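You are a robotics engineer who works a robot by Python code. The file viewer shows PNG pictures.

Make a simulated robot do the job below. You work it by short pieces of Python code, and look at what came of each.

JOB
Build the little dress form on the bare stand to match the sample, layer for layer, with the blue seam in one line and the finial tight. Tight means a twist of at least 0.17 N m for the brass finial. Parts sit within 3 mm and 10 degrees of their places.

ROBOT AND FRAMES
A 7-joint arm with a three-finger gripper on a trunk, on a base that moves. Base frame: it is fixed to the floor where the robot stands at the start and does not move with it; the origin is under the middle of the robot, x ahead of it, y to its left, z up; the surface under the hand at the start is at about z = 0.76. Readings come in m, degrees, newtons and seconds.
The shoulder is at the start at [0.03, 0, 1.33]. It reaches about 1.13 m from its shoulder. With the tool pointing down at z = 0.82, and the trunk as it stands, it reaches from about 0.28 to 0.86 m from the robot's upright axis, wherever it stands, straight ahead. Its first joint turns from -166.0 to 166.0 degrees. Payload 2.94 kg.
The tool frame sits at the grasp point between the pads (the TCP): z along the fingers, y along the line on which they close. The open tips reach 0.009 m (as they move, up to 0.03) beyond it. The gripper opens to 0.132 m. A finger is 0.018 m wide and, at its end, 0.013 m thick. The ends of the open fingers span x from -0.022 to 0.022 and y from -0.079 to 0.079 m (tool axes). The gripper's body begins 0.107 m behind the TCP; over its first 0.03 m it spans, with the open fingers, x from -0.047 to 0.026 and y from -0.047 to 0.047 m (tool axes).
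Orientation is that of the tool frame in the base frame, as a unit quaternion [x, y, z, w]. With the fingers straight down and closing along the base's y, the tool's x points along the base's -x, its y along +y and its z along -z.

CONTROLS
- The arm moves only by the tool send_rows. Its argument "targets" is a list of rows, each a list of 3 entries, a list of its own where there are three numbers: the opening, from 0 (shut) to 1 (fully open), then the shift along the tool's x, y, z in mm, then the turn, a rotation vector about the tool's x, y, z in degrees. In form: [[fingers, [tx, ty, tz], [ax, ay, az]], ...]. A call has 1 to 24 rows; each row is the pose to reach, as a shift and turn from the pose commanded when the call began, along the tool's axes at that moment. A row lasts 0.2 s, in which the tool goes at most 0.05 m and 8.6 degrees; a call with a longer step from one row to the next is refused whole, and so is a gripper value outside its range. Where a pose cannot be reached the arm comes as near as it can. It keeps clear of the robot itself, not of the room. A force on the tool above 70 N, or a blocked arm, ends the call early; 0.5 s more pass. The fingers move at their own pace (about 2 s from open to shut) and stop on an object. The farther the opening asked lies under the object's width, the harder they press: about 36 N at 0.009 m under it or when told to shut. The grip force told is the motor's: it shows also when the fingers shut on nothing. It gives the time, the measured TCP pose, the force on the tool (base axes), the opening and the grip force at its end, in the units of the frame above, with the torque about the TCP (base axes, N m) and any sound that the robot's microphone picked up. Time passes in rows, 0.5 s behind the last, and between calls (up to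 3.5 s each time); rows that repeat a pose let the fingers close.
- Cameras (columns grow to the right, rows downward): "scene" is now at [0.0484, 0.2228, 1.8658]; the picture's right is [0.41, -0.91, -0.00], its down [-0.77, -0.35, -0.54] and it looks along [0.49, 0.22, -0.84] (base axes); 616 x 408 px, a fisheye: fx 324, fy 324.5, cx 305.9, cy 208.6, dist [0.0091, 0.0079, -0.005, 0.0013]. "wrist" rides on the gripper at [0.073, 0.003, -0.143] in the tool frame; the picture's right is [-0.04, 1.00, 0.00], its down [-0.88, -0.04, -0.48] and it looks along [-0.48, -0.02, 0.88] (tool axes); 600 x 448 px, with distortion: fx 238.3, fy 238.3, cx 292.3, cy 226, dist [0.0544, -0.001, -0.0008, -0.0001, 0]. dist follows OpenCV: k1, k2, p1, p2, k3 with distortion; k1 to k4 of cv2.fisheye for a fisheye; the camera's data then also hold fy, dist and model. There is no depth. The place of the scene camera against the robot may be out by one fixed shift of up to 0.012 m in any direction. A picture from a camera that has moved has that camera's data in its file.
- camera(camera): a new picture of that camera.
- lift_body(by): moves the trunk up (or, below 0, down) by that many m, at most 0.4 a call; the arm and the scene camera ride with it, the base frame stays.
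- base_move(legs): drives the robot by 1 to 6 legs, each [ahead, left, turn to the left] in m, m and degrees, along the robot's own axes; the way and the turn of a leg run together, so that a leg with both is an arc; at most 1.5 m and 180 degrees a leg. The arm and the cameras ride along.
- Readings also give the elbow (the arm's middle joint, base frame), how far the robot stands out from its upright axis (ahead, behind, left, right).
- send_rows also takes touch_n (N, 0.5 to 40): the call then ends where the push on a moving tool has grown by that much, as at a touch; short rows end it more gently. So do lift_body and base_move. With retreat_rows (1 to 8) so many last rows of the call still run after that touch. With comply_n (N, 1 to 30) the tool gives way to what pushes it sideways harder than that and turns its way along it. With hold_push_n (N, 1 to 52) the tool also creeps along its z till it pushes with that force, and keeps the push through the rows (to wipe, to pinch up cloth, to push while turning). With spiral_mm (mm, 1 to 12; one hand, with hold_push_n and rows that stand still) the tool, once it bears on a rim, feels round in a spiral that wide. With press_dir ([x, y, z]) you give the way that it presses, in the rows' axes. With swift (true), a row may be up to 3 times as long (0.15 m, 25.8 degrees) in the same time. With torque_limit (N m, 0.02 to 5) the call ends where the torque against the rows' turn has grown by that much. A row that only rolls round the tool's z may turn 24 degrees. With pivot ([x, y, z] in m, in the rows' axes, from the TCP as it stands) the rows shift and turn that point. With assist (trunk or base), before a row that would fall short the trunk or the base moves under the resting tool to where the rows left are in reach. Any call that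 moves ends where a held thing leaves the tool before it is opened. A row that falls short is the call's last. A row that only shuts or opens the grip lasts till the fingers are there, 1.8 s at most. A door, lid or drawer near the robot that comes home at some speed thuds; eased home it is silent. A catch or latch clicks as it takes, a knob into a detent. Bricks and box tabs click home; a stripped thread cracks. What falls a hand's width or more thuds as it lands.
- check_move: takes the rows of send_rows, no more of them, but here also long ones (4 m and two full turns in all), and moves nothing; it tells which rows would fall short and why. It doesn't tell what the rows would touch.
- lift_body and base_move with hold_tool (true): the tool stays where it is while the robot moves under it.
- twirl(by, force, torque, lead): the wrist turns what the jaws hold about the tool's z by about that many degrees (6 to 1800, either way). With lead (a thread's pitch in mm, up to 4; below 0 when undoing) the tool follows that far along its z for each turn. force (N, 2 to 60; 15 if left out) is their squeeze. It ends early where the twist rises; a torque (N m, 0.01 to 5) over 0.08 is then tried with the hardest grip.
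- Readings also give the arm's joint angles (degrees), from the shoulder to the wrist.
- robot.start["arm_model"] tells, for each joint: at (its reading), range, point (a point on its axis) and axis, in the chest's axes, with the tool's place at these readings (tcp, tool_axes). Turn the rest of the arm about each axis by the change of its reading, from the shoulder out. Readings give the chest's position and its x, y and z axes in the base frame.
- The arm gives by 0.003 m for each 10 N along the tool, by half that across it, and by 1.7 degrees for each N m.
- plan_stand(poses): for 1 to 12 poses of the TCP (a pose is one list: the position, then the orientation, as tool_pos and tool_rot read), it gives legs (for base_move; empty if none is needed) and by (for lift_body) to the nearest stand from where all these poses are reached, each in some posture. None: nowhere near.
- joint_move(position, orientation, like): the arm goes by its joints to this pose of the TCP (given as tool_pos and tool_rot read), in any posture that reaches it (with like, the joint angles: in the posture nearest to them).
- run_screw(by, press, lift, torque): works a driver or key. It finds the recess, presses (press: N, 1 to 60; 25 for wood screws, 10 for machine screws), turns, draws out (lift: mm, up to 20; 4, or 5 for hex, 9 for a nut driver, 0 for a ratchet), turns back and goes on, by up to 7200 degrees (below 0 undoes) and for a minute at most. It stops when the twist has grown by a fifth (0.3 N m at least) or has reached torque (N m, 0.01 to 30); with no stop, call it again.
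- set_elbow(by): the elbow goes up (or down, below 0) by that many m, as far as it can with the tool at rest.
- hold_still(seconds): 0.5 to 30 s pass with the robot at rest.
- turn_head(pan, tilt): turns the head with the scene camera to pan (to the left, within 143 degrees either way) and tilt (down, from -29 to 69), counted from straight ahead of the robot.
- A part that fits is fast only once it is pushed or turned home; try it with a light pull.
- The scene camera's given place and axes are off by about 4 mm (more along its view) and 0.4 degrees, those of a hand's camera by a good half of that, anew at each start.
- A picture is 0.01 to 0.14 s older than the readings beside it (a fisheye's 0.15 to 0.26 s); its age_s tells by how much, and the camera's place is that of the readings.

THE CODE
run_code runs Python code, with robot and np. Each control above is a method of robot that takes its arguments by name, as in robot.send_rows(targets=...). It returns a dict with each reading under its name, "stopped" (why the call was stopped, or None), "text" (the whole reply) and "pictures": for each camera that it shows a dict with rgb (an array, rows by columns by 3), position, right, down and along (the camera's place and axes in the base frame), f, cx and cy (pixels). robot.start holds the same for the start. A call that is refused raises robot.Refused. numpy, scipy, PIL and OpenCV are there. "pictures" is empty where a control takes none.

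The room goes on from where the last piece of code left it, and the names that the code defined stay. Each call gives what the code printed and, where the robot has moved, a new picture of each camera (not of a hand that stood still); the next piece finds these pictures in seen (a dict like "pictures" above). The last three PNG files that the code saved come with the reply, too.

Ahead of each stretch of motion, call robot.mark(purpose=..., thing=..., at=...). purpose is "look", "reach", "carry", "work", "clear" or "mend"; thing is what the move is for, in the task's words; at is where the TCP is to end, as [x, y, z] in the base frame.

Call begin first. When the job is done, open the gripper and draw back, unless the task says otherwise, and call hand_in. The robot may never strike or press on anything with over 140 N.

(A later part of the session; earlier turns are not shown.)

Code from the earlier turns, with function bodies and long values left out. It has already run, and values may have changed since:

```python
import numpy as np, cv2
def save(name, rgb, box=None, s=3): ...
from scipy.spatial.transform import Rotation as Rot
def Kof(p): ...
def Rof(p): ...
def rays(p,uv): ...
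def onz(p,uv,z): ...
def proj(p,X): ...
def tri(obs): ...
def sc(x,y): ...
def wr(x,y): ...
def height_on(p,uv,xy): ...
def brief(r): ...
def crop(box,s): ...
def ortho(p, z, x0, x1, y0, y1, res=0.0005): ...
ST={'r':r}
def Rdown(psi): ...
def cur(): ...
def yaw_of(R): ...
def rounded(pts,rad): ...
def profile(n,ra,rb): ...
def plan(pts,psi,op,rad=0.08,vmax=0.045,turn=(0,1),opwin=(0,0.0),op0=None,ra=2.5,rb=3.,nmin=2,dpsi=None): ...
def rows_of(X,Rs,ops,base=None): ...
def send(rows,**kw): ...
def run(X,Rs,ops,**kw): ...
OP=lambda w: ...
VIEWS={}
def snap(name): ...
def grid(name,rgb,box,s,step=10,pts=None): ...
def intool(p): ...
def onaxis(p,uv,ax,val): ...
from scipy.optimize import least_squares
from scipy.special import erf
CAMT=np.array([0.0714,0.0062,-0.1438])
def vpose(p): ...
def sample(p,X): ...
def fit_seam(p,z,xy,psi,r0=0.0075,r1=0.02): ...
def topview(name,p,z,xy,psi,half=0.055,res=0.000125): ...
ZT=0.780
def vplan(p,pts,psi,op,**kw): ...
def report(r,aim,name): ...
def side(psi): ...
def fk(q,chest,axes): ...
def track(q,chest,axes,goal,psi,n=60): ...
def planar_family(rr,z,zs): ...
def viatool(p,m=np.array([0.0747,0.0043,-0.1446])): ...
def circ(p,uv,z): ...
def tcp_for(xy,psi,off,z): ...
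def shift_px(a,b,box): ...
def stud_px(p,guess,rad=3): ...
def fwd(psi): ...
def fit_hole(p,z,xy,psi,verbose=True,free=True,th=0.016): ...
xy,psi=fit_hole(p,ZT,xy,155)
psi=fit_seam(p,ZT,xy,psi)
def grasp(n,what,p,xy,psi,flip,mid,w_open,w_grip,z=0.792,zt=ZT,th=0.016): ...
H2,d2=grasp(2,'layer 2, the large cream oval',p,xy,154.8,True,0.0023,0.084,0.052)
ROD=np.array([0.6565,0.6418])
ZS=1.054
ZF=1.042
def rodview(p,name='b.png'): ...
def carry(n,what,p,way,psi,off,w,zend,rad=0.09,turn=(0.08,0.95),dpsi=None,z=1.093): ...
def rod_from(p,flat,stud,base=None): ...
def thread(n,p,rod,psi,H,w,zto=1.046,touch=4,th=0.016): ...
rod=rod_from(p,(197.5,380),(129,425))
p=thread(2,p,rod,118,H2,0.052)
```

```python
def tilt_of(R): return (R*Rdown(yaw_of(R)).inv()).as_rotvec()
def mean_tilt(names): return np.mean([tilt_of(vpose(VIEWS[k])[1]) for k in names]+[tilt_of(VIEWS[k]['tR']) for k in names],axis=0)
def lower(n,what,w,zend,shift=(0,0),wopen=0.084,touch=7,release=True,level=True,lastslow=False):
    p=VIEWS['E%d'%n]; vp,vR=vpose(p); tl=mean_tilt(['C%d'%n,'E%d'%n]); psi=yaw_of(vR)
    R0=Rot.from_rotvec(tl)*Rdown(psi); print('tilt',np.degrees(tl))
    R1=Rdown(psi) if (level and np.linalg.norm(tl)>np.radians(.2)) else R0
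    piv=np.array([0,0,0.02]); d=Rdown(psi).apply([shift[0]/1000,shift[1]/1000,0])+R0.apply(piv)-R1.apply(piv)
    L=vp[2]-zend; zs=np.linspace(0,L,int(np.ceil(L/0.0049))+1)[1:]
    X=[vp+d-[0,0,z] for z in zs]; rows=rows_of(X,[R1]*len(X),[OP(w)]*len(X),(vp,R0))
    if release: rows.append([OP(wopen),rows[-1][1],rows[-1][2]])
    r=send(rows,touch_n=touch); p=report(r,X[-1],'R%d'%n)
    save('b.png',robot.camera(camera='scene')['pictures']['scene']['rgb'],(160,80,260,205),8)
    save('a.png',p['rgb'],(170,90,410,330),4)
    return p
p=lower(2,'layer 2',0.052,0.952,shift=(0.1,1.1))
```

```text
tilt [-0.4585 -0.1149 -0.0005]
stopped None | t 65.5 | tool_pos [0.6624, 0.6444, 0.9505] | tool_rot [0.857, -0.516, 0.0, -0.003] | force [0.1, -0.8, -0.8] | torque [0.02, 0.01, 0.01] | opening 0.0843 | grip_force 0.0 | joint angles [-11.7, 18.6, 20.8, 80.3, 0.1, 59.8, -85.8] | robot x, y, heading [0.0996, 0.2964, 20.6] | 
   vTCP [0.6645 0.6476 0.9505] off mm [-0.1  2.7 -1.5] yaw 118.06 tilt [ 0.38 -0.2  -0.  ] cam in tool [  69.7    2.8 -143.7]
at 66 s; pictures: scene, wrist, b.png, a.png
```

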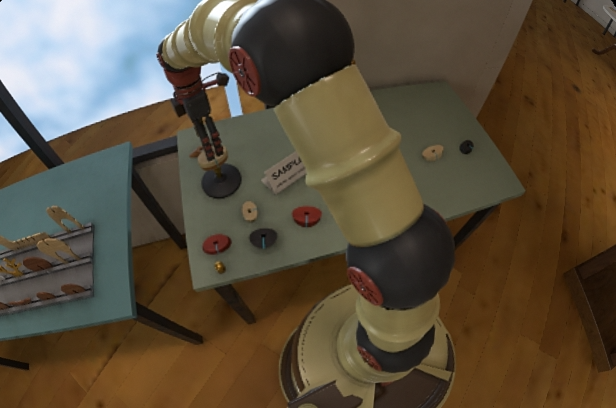

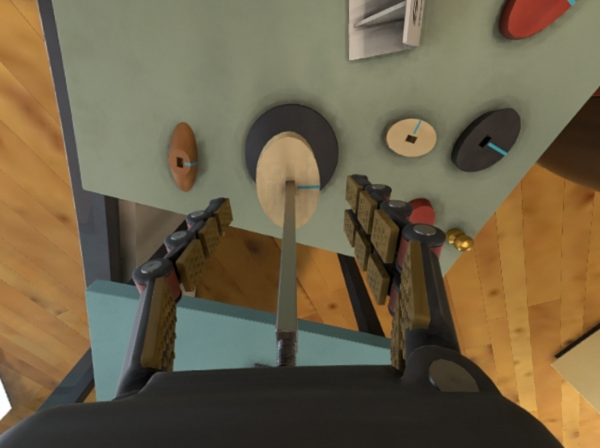

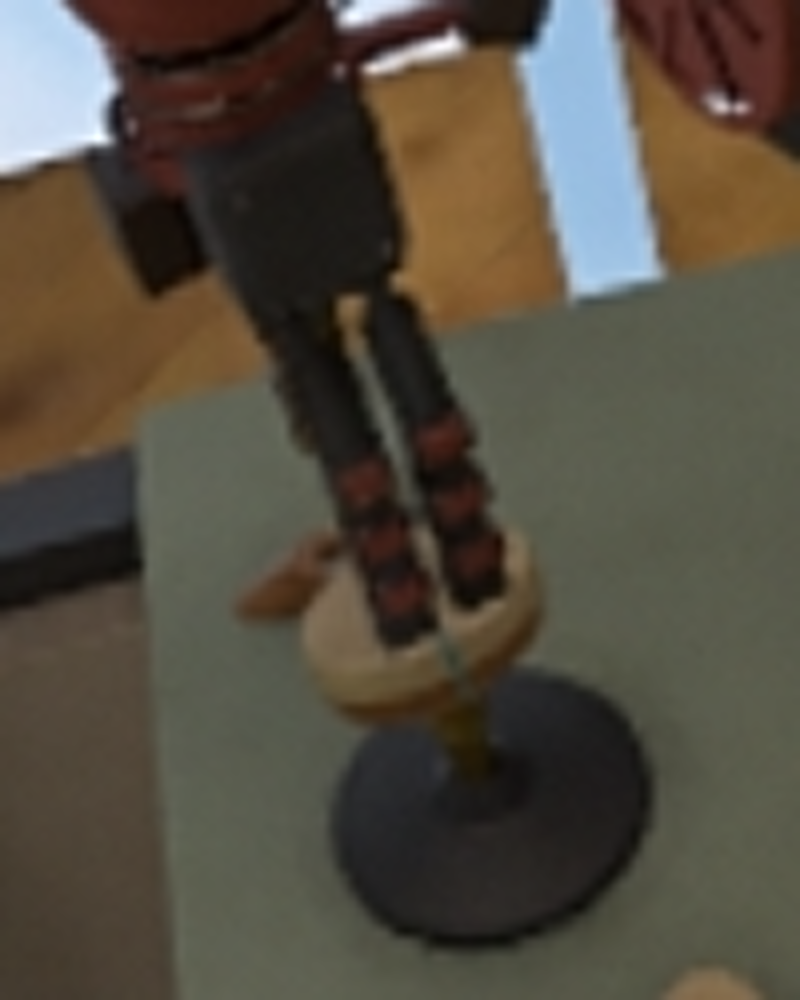

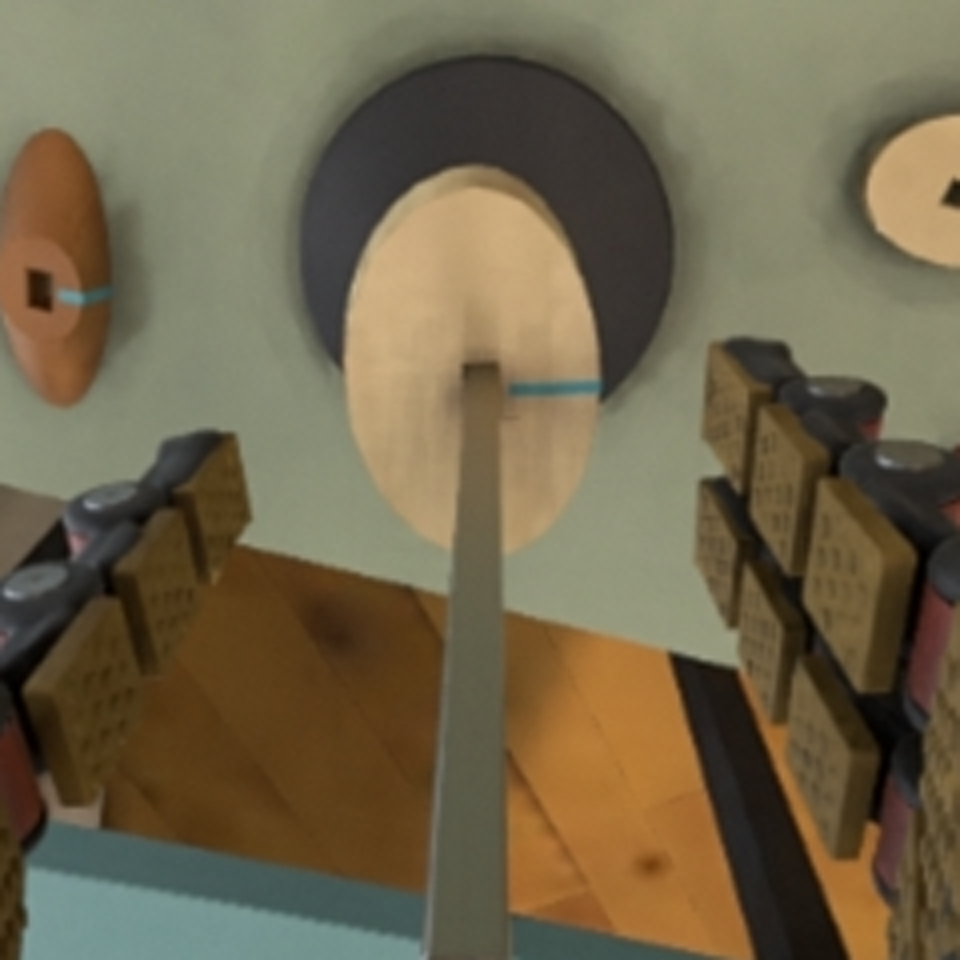

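```python
def fixcam(p):
    q=dict(p); vp,vR=vpose(p); q['position']=np.array(p['position'])+vR.apply([-0.001,0.0035,0]); return q
def vtool(p):
    vp,vR=vpose(p); q=dict(p); q['position']=CAMT.copy()
    for k in('right','down','along'): q[k]=vR.inv().apply(p[k])
    return q
t=vtool(VIEWS['g1b']); cc=crop((150,100),4)
print(onaxis(t,[cc(322,398),cc(246,458),cc(182,540),cc(86,668)],0,0.010))
print(onaxis(t,[cc(780,308),cc(858,355),cc(920,425),cc(1012,528)],0,0.023))
for nm in ['W1','C1','F1','R1','C2','E2']:
    print(nm,end=' '); fit_hole(fixcam(VIEWS[nm]),ZT,[0.453,0.651],-77)
grid('a.png',VIEWS['R1']['rgb'],(0,0,170,115),7)
grid('b.png',VIEWS['B2']['rgb'],(335,140,425,205),12)
grid('c.png',VIEWS['W1']['rgb'],(420,0,520,110),9)
```

```text
[[ 0.01   -0.0402  0.0139]
 [ 0.01   -0.0464 -0.0101]
 [ 0.01   -0.0473 -0.035 ]
 [ 0.01   -0.0477 -0.0618]]
[[ 0.023   0.0394  0.013 ]
 [ 0.023   0.0459 -0.0113]
 [ 0.023   0.0466 -0.0367]
 [ 0.023   0.0473 -0.062 ]]
W1 hole [0.451  0.6559] psi -76.2 size 12.4 x 7.2 rms 3.0
C1 hole [0.4503 0.6553] psi -79.2 size 12.5 x 7.7 rms 2.9
F1 hole [0.4505 0.657 ] psi -79.0 size 12.4 x 7.6 rms 3.0
R1 hole [0.45   0.6563] psi -78.8 size 12.5 x 7.6 rms 2.7
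C2 hole [0.4517 0.6569] psi -77.9 size 12.4 x 7.5 rms 2.7
E2 hole [0.45   0.6561] psi -75.4 size 12.1 x 7.4 rms 2.8
at 66 s; pictures: a.png, b.png, c.png
```

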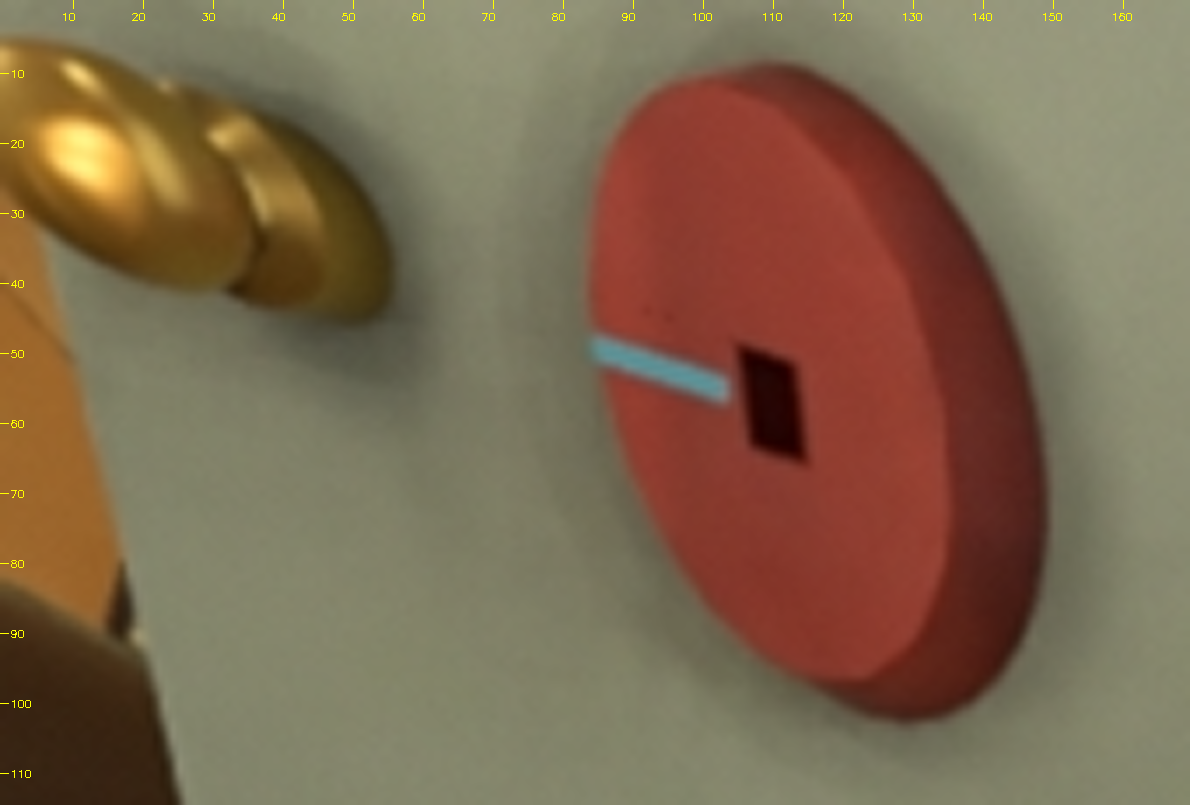

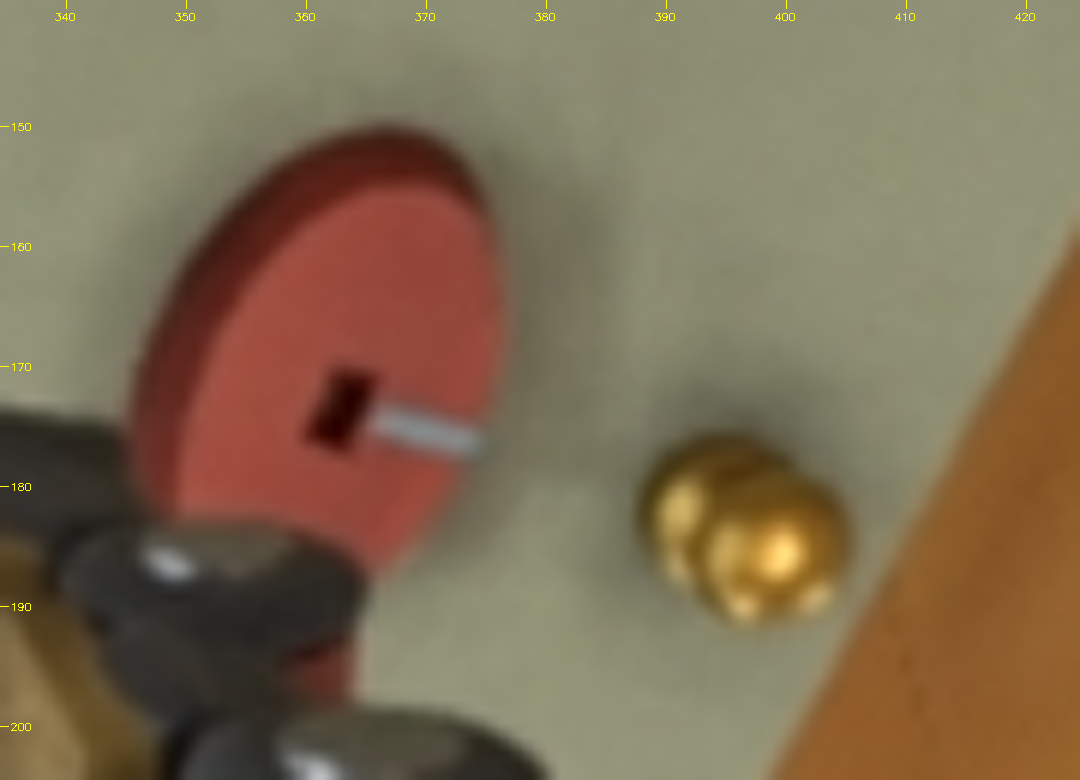

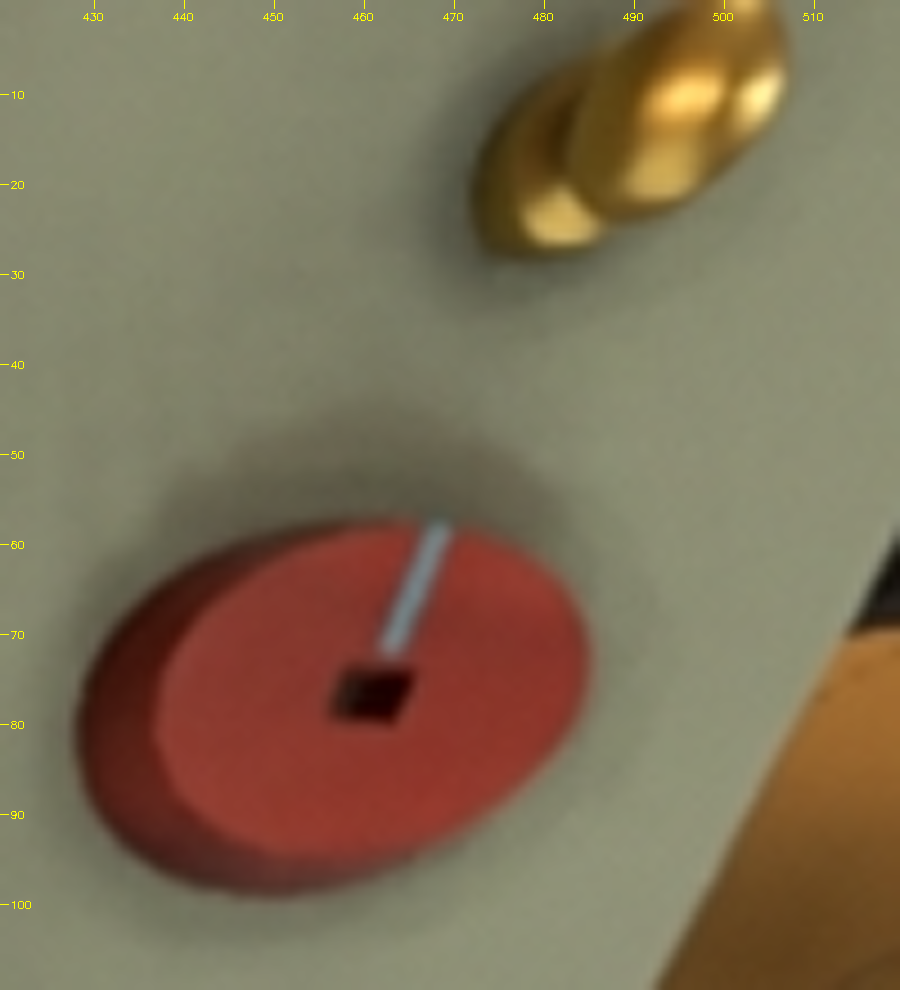

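```python
fb,fr,fw=[fixcam(VIEWS[k]) for k in('B2','R1','W1')]
ball,e=tri([(fb,(399.2,185.3)),(fr,(16,23.5)),(fw,(494.7,10))]);print(ball,e)
d=rays(fb,[(393,185.3),(405.5,185.3)]);print('ball dia',np.arccos(d[0]@d[1])*np.linalg.norm(ball-fb['position']))
print('foot',circ(fr,[(55.8,37),(54,29),(46,20),(50,45.5),(54.5,42.5)],0.764),circ(fw,[(472,20),(474,12),(481,5.5),(476,27.5),(482,28.3)],0.764))
L3=np.array([0.4505,0.6565]); print('finial from hole 3: along, toward back',(ball[:2]-L3)@fwd(-78)[:2],(ball[:2]-L3)@side(-78))
topview('a.png',fr,0.764,L3,-78,half=0.085,res=0.0002)
```

```text
[0.3783 0.6456 0.788 ] [0.0012, 0.0007, 0.0006]
ball dia 0.021750370101250954
foot (array([0.3796, 0.6458]), np.float64(0.011735341098769324)) (array([0.3786, 0.6458]), np.float64(0.013614159169825064))
finial from hole 3: along, toward back -0.004350242550211186 -0.07286431635913301
at 66 s; pictures: a.png
```

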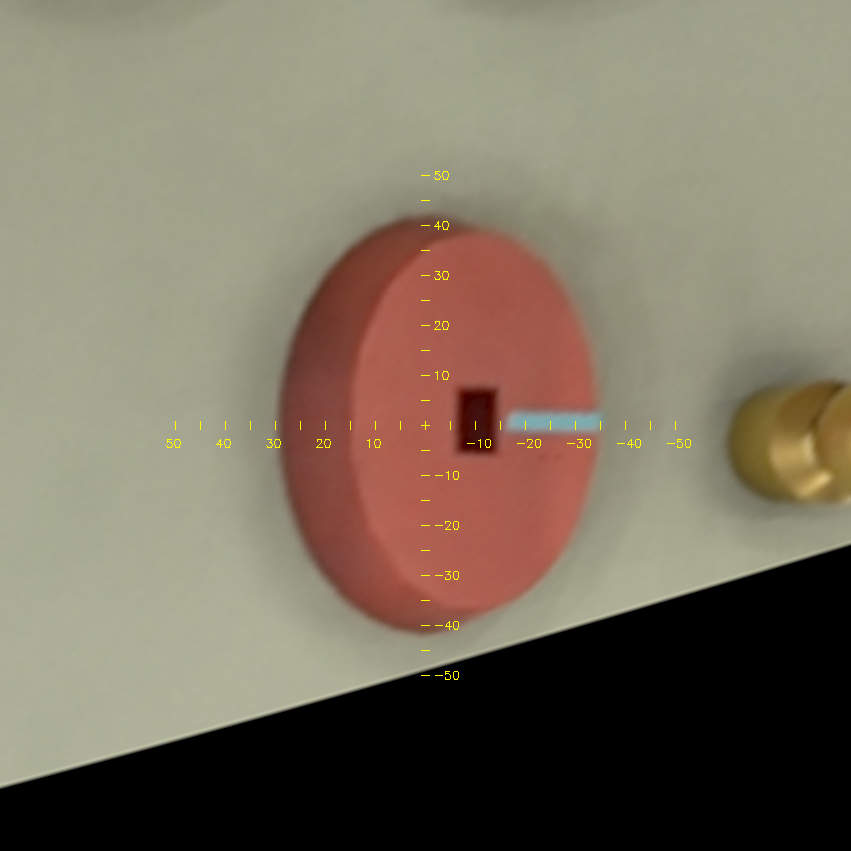

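```python
for k in list(VIEWS): VIEWS[k]=fixcam(VIEWS[k])
def snap(name):
    p=fixcam(robot.camera(camera='wrist')['pictures']['wrist']); p['tp'],p['tR']=cur(); p['opening']=ST['r']['opening']; VIEWS[name]=p; return p
ROD=np.array([0.660,0.643]); SAMPLE=np.array([0.772,0.252])
def vplan(p,pts,psi,op,level=0.,**kw):
    vp,vR=vpose(p); keep=ST['r']; y0=yaw_of(vR)
    R0=Rot.from_rotvec(tilt_of(vR)*level)*Rdown(y0)
    ST['r']=dict(keep,tool_pos=vp,tool_rot=R0.as_quat())
    try: X,Rs,ops=plan(pts,psi,op,**kw)
    finally: ST['r']=keep
    return X,Rs,ops,(vp,R0)
def cyl(xy,rad,z0,z1):
    a=np.linspace(0,6.283,24)[:-1]; return np.array([[xy[0]+rad*np.cos(t),xy[1]+rad*np.sin(t),z] for t in a for z in np.arange(z0,z1+1e-6,(z1-z0)/max(1,int((z1-z0)/0.006)))])
def ell(xy,a_,b_,psi,z0,z1):
    P_=cyl((0,0),1,z0,z1); return np.c_[np.array(xy)+np.outer(P_[:,0]*a_,fwd(psi)[:2])+np.outer(P_[:,1]*b_,side(psi)),P_[:,2]]
NST=2
def clearance(b,X,Rs,w,held=False,skip=0):
    obs={'rod':np.vstack([cyl(ROD,0.0063,0.86,ZF),cyl(ROD,0.003,ZF,ZS)]),'stack':ell(ROD,0.047,0.034,-62,0.86,0.86+0.016*NST),
         'sample':np.vstack([cyl(SAMPLE,0.05,0.86,1.02),cyl(SAMPLE,0.015,1.02,1.085),cyl(SAMPLE,0.062,0.764,0.775)]),
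         'sign':ell((0.648,0.44),0.085,0.04,-60,0.764,0.835),'finial':cyl((0.379,0.646),0.012,0.764,0.80),'foot':cyl(ROD,0.062,0.764,0.78)}
    boxes=[([-.025,w/2,-.107],[.025,w/2+.02,.027]),([-.012,-w/2-.02,-.107],[.012,-w/2,.027]),([-.05,-.05,-.25],[.028,.05,-.107]),([.028,-.025,-.2],[.1,.025,-.12])]
    if held: boxes.append(([-.047,-.034,.012],[.047,.034,.028]))
    XX=np.vstack([b[0],X]);RR=[b[1]]+list(Rs);out={}
    for i in range(skip,len(XX)-1):
        for t in (.33,.67,1):
            x=XX[i]*(1-t)+XX[i+1]*t;R=RR[i]*Rot.from_rotvec((RR[i].inv()*RR[i+1]).as_rotvec()*t)
            for k,O in obs.items():
                L=R.inv().apply(O-x)
                d=min(np.linalg.norm(np.maximum(0,np.maximum(np.array(lo)-L,L-np.array(hi))),axis=1).min() for lo,hi in boxes)
                if d<out.get(k,(9,))[0]: out[k]=(round(float(d),3),i)
    return out
def go(p,pts,psi,w,name,purpose,what,at=None,held=False,dry=False,level=0.4,**kw):
    X,Rs,ops,b=vplan(p,pts,psi,OP(w),level=level,**kw); rows=rows_of(X,Rs,ops,b)
    chk=robot.check_move(targets=rows[:24])['text']; cl=clearance(b,X,Rs,max(w,0.03),held,skip=1); print(len(rows),chk,cl)
    if dry: return X
    assert len(rows)<=24 and 'every row' in chk and min(v[0] for v in cl.values())>0.006
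    robot.mark(purpose=purpose,thing=what,at=[float(v) for v in (X[-1] if at is None else at)])
    r=send(rows); return report(r,X[-1],name)
p=VIEWS['R2']; vp,vR=vpose(p)
g=L3+side(-78)*0.002
p=go(p,[vp+[0,0,0.03],vp+[0,0,0.042]+0.065*fwd(122),[0.48,0.662,0.96],[g[0],g[1],0.845]],102,0.072,'h3','reach','layer 3, the red oval with the middle hole',at=[g[0],g[1],0.791],rad=[0.02,0.035,0.08],turn=(0.3,0.9),ra=4,rb=3.5,vmax=0.04)
xy,psi=fit_hole(p,ZT,L3,-78); psi=fit_seam(p,ZT,xy,psi)
topview('a.png',p,ZT,xy,psi)
```

```text
13 every row is in reach {'rod': (0.013, 1), 'stack': (0.04, 1), 'sample': (0.264, 1), 'sign': (0.128, 1), 'finial': (0.019, 12), 'foot': (0.097, 12)}
stopped None | t 68.6 | tool_pos [0.4536, 0.6524, 0.8451] | tool_rot [0.779, -0.628, 0.002, 0.003] | force [-0.5, 0.4, 0.6] | torque [0.0, -0.02, -0.01] | opening 0.0724 | grip_force 0.1 | joint angles [-26.4, 3.4, 33.2, 104.4, -0.3, 39.0, -55.1] | robot x, y, heading [0.0996, 0.2964, 20.6] | 
   vTCP [0.4518 0.6546 0.8471] off mm [-0.6 -2.4  2.1] yaw 102.24 tilt [-0.1   0.02 -0.  ] cam in tool [  69.7    7.7 -145.4]
hole [0.4504 0.6574] psi -78.8 size 13.0 x 7.9 rms 3.4
seam psi -78.5 (through the hole -78.7), passes hole by -0.07 mm
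at 69 s; pictures: scene, wrist, a.png
```

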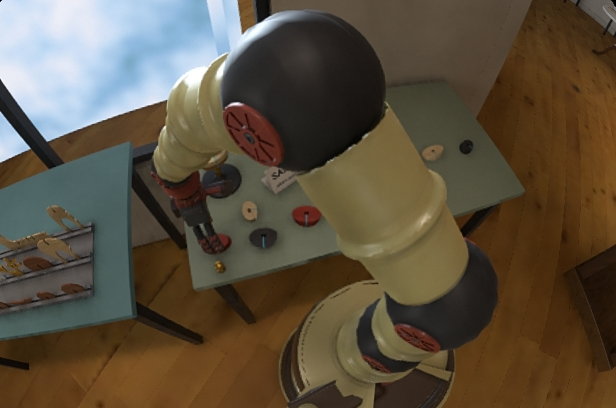

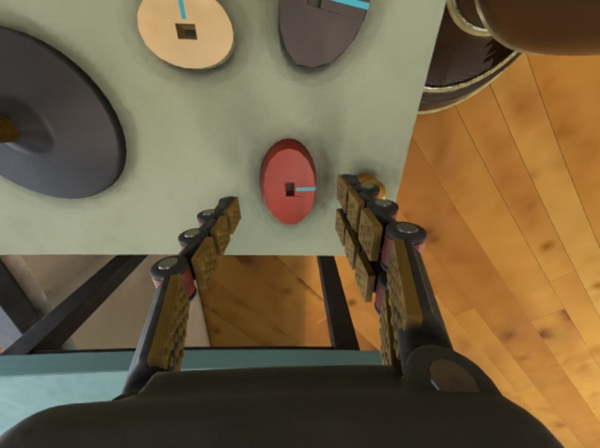

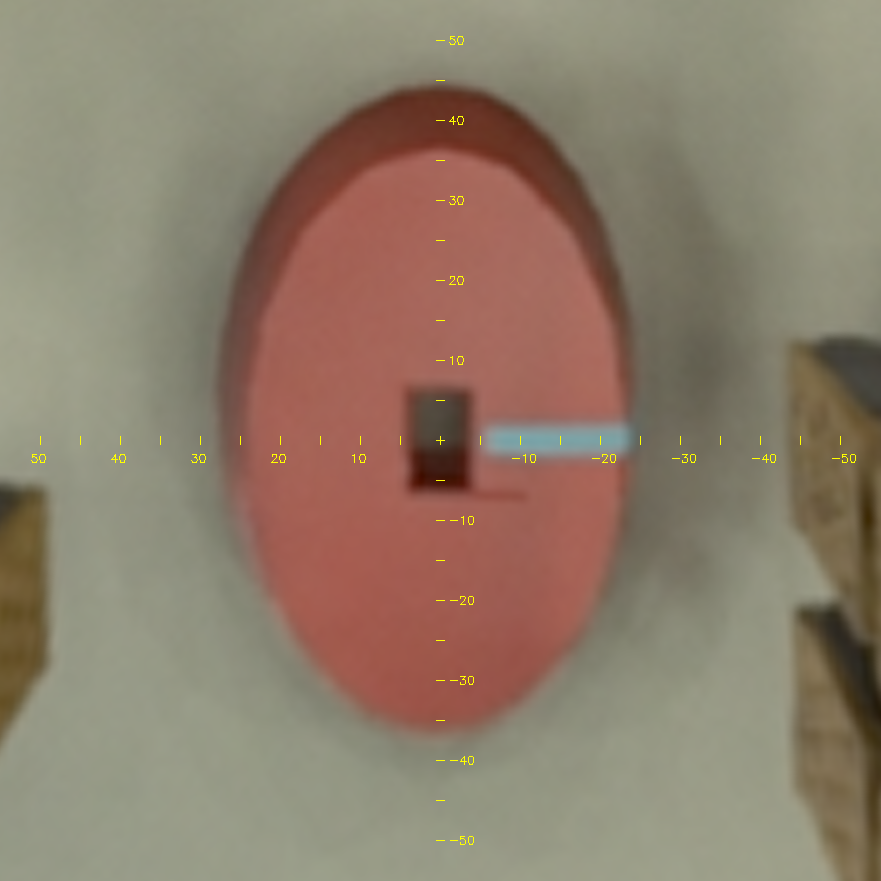

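```python
H3,d3=grasp(3,'layer 3, the red oval with the middle hole',p,xy,-78.6,True,0.0018,0.072,0.049,z=0.7912)
```

```text
stopped None | t 71.7 | tool_pos [0.454, 0.6562, 0.7897] | tool_rot [0.774, -0.633, -0.001, 0.0] | force [-0.4, -1.0, 1.7] | torque [0.0, 0.0, 0.01] | opening 0.0542 | grip_force 14.4 | joint angles [-26.5, 7.8, 36.4, 103.1, 0.4, 32.5, -54.9] | robot x, y, heading [0.0996, 0.2964, 20.6] | 
   vTCP [0.4531 0.658  0.7901] off mm [ 0.9  0.3 -1.1] yaw 101.46 tilt [0.25 0.07 0.  ] cam in tool [  69.9    6.9 -144. ]
hole [0.4515 0.6569] psi -80.9 size 12.6 x 7.6 rms 3.4
seam psi -78.2 (through the hole -78.9), passes hole by -0.17 mm
hole in tool [0.0009 0.0017 0.0101] turned in hand -0.3
at 72 s; pictures: scene, wrist, a.png
```

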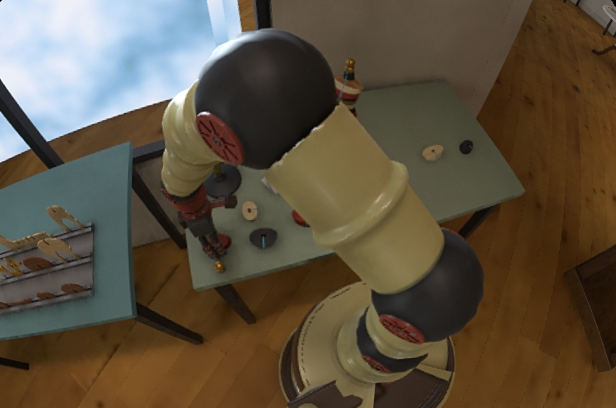

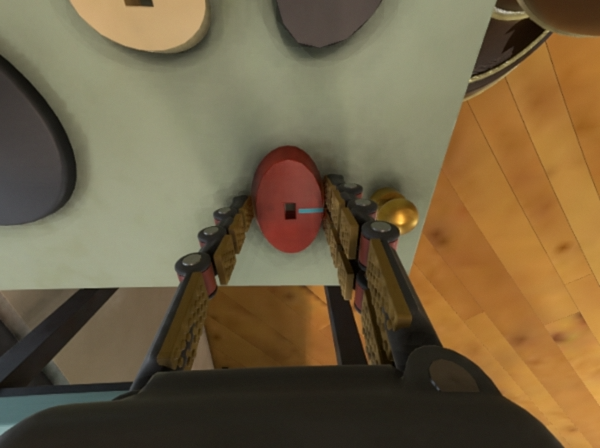

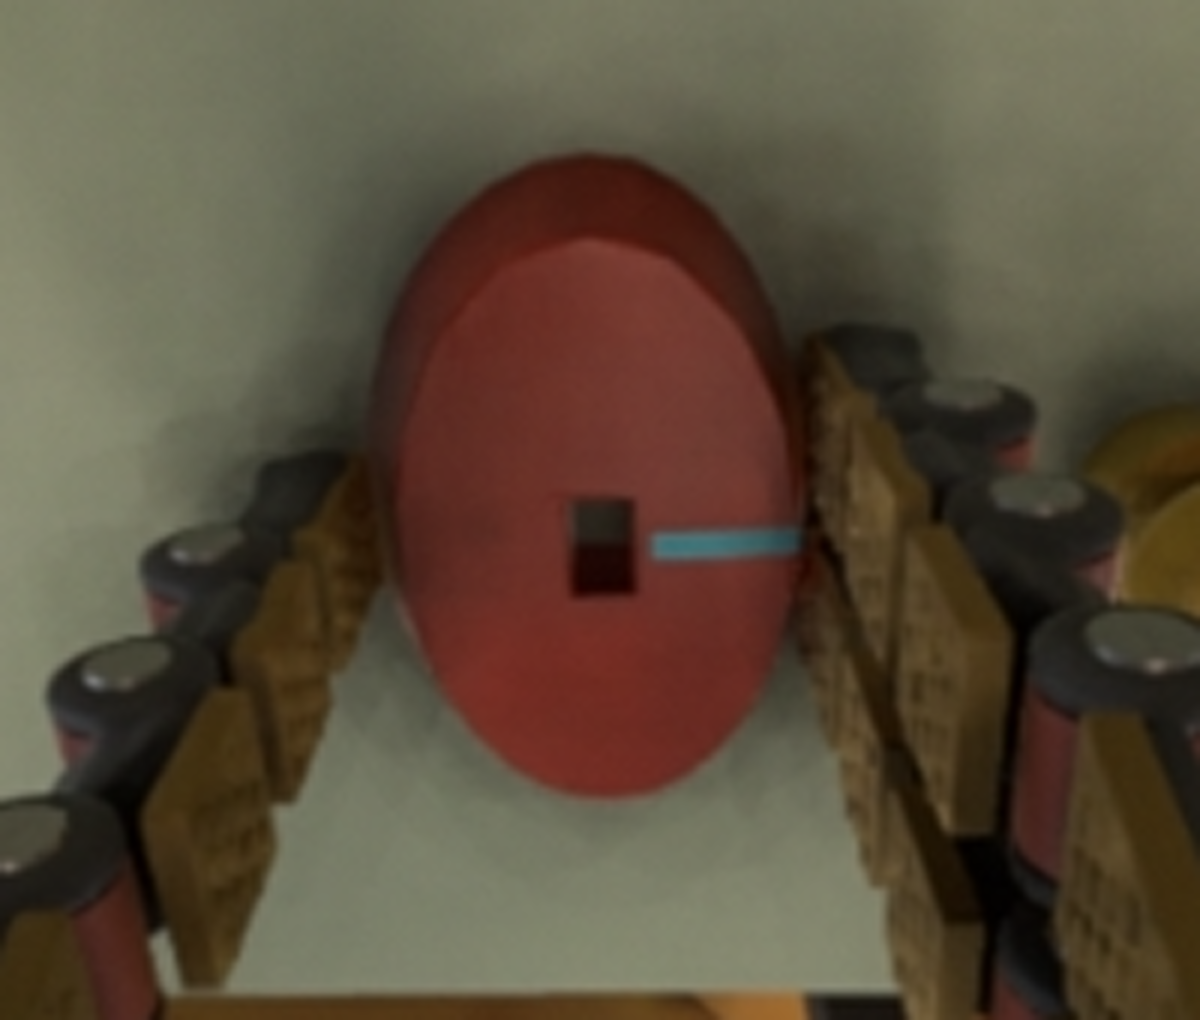

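```python
def carry(n,what,p,way,psi,off,w,zend,rad=0.09,turn=(0.12,0.95),dpsi=None,z=1.093,up=0.13,dry=False,vmax=0.045):
    vp,vR=vpose(p); goal=tcp_for(ROD,psi,off,z)
    pts=[vp+[0,0,up]]+way+[goal]
    X,Rs,ops,b=vplan(p,pts,psi,OP(w),level=0.3,rad=rad,turn=turn,ra=3.5,rb=3.5,dpsi=dpsi,vmax=vmax)
    rows=rows_of(X,Rs,ops,b); chk=robot.check_move(targets=rows[:24])['text']; cl=clearance(b,X,Rs,w+0.005,True,skip=1); print(len(rows),chk,cl)
    if dry: return X
    assert len(rows)<=24 and 'every row' in chk and min(v[0] for v in cl.values())>0.007
    robot.mark(purpose='carry',thing=what,at=[float(ROD[0]),float(ROD[1]),zend])
    r=send(rows); p=report(r,X[-1],'B%d'%n)
    rodview(p); save('a.png',p['rgb'],(190,70,390,290),5)
    return p
p=carry(3,'layer 3, the red oval with the middle hole',VIEWS['g3'],[[0.53,0.675,1.095]],118,(0.05,-0.022),0.049,0.952,rad=[0.09,0.07],up=0.15)
```

```text
13 every row is in reach {'rod': (0.011, 11), 'stack': (0.113, 5), 'sample': (0.355, 12), 'sign': (0.146, 1), 'finial': (0.016, 1), 'foot': (0.097, 1)}
stopped None | t 74.7 | tool_pos [0.6194, 0.6759, 1.0928] | tool_rot [0.857, -0.516, -0.002, 0.002] | force [-0.3, -0.2, -0.5] | torque [0.04, 0.03, -0.02] | opening 0.0542 | grip_force 14.2 | joint angles [-16.4, 14.2, 14.3, 75.9, 0.1, 75.4, -81.1] | robot x, y, heading [0.0996, 0.2964, 20.6] | 
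   vTCP [0.6172 0.677  1.0919] off mm [ 0.1  0.2 -1.1] yaw 117.75 tilt [0.23 0.3  0.  ] cam in tool [  70.1    8.2 -142.6]
at 75 s; pictures: scene, wrist, b.png, a.png
```

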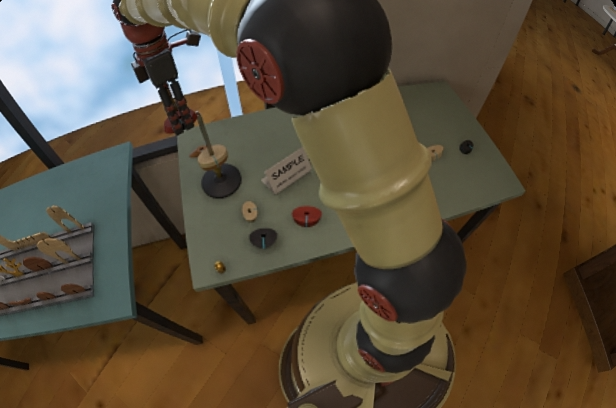

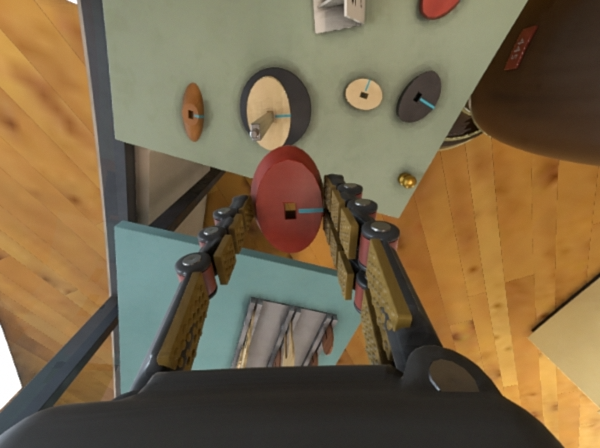

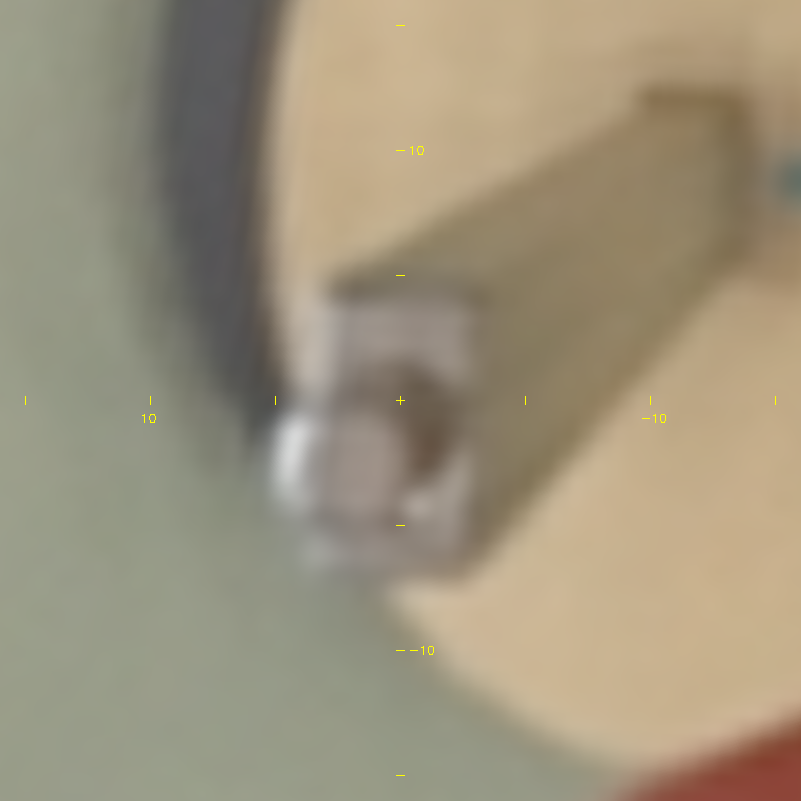

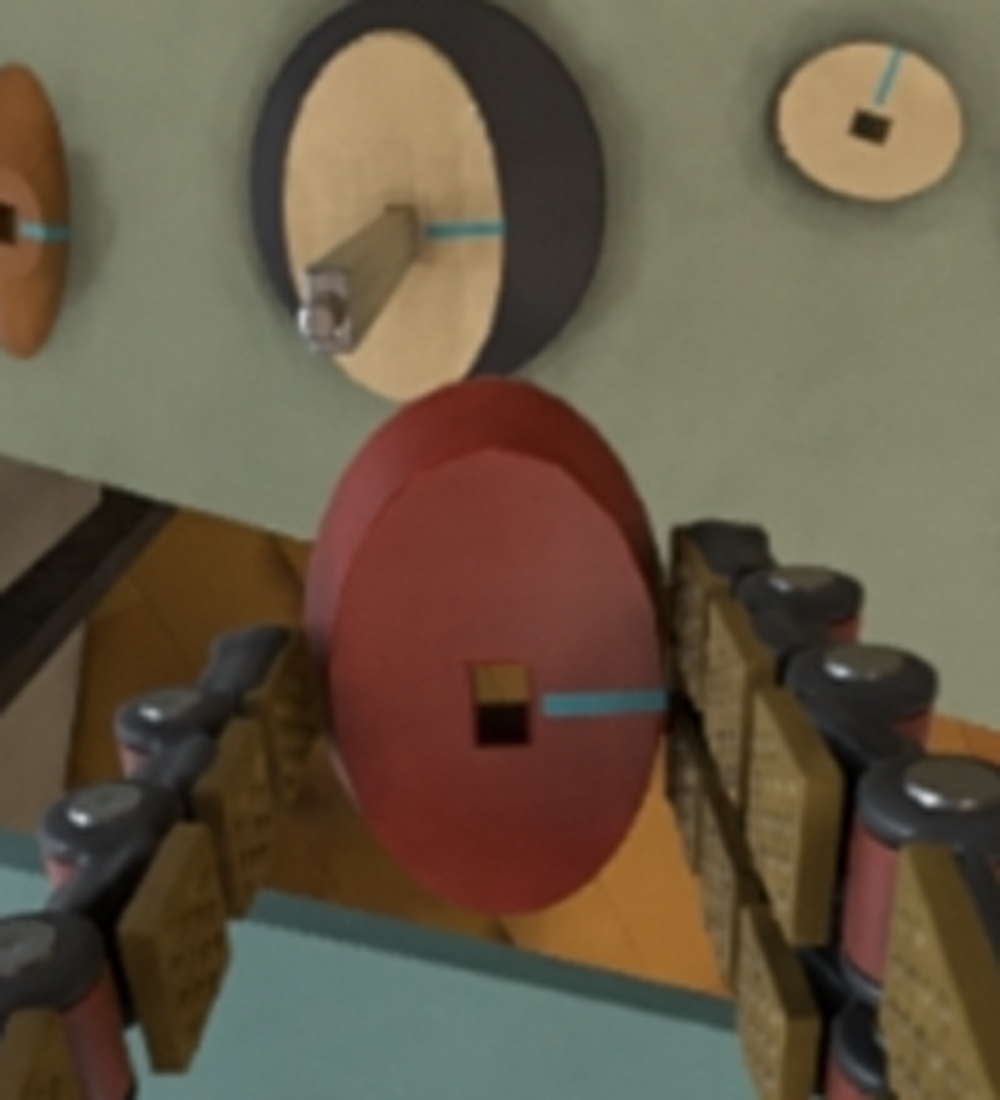

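```python
print(shift_px(VIEWS['g3'],p,(296,203,322,219)))
rod=rod_from(p,(397,432),(358,463))
p=thread(3,p,rod,118,H3*[0.7,1,1],0.049)
```

```text
(0.9947645223434111, np.float32(0.10748291), np.float32(-0.019226074))
rod by flat [0.6595 0.6442] by stud [0.6594 0.6438] diff mm along/side [ 0.29 -0.28]
stopped None | t 76.1 | tool_pos [0.6634, 0.644, 1.085] | tool_rot [0.857, -0.516, -0.002, 0.002] | force [0.1, 0.1, -0.5] | torque [0.0, 0.0, 0.0] | opening 0.0542 | grip_force 13.9 | joint angles [-11.7, 16.9, 13.9, 73.3, 0.1, 75.7, -85.7] | robot x, y, heading [0.0996, 0.2964, 20.6] | 
   vTCP [0.6605 0.6449 1.0848] off mm [-0.3 -0.4 -0.4] yaw 117.86 tilt [0.07 0.16 0.  ] cam in tool [  69.3    8.9 -143.5]
stopped None | t 78.5 | tool_pos [0.6634, 0.6443, 1.0457] | tool_rot [0.857, -0.516, -0.001, 0.002] | force [0.6, -2.3, -0.6] | torque [0.01, -0.01, -0.01] | opening 0.0542 | grip_force 13.6 | joint angles [-11.8, 17.0, 16.2, 75.7, 0.0, 71.0, -85.5] | robot x, y, heading [0.0996, 0.2964, 20.6] | 
   vTCP [0.6605 0.6463 1.0455] off mm [-0.2  0.9  1.4] yaw 117.76 tilt [0.03 0.19 0.  ] cam in tool [  68.6    8.3 -143.5]
force in tool [2.3 0.5 0.6]
at 78 s; pictures: scene, wrist, a.png
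```

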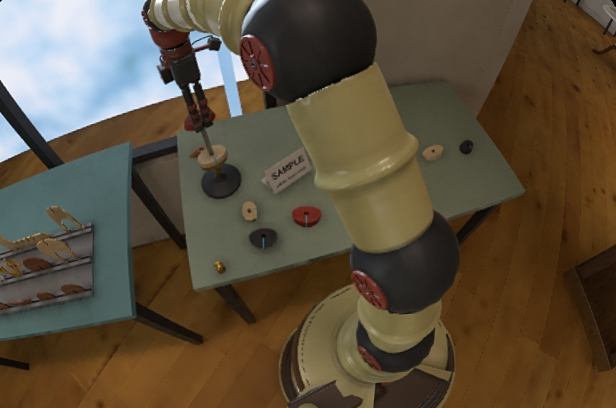

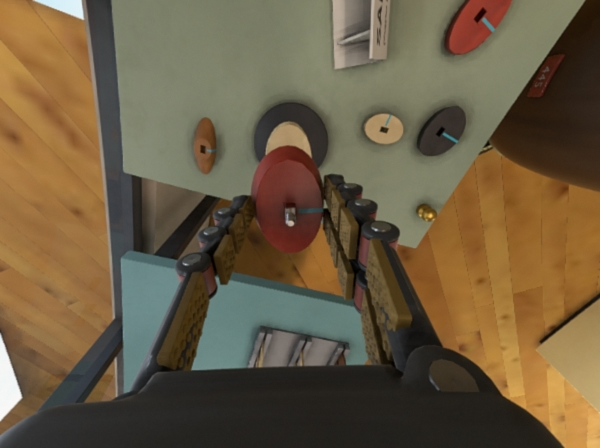

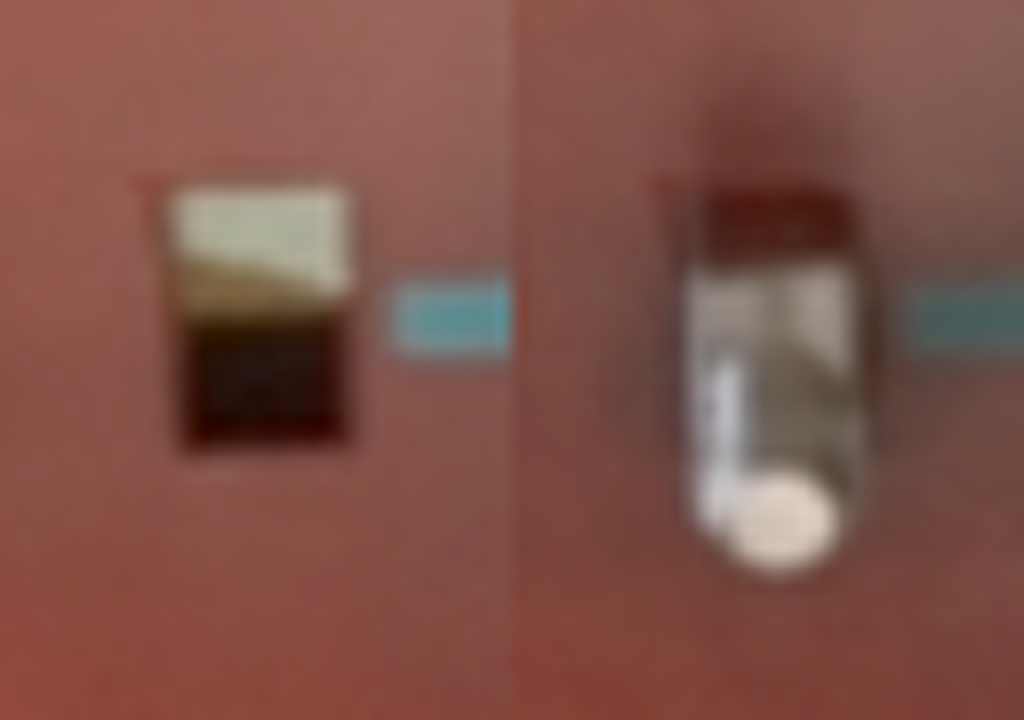

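```python
p=lower(3,'layer 3',0.049,0.952,shift=(0.9,0.1),wopen=0.072,level=False); NST=3
vp,vR=vpose(p)
for nm in ['W','h1c','h2','A1','B1']:
    try:
        q=VIEWS[nm]; u=proj(q,[[0.712,-0.2,ZT]])[0]; print(nm,u)
    except Exception as e: print(e)
print(onz(VIEWS['W'],[wr(463,455)],ZT),onz(VIEWS['W'],[wr(601,436)],ZT))
xy4,ps4=fit_hole(VIEWS['W'],ZT,onz(VIEWS['W'],[wr(463,455)],ZT)[0,:2],-50); fit_seam(VIEWS['W'],ZT,xy4,ps4,r1=0.018)
topview('c.png',VIEWS['W'],ZT,xy4,-50)
```

```text
tilt [-0.03    0.219   0.0001]
stopped None | t 83.3 | tool_pos [0.6634, 0.643, 0.9505] | tool_rot [0.858, -0.513, -0.002, 0.001] | force [0.0, 0.2, -1.1] | torque [0.0, -0.02, 0.01] | opening 0.0718 | grip_force 0.0 | joint angles [-11.6, 18.5, 21.3, 79.7, 0.2, 60.4, -86.4] | robot x, y, heading [0.0996, 0.2964, 20.6] | 
   vTCP [0.6598 0.6435 0.9522] off mm [-1.  -2.   0.2] yaw 118.41 tilt [0.12 0.22 0.  ] cam in tool [  69.5    9.2 -145.3]
W [227.2158 230.3241]
h1c [ 12.3375 392.723 ]
h2 [105.1285 395.6345]
A1 [ 79.4849 325.3161]
B1 [179.3399 378.7545]
[[ 0.7048 -0.1901  0.78  ]] [[ 0.6882 -0.0408  0.78  ]]
hole [ 0.7069 -0.1903] psi -51.3 size 12.7 x 8.2 rms 2.7
seam psi -51.7 (through the hole -52.0), passes hole by -0.06 mm
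at 83 s; pictures: scene, wrist, b.png, a.png, c.png
```

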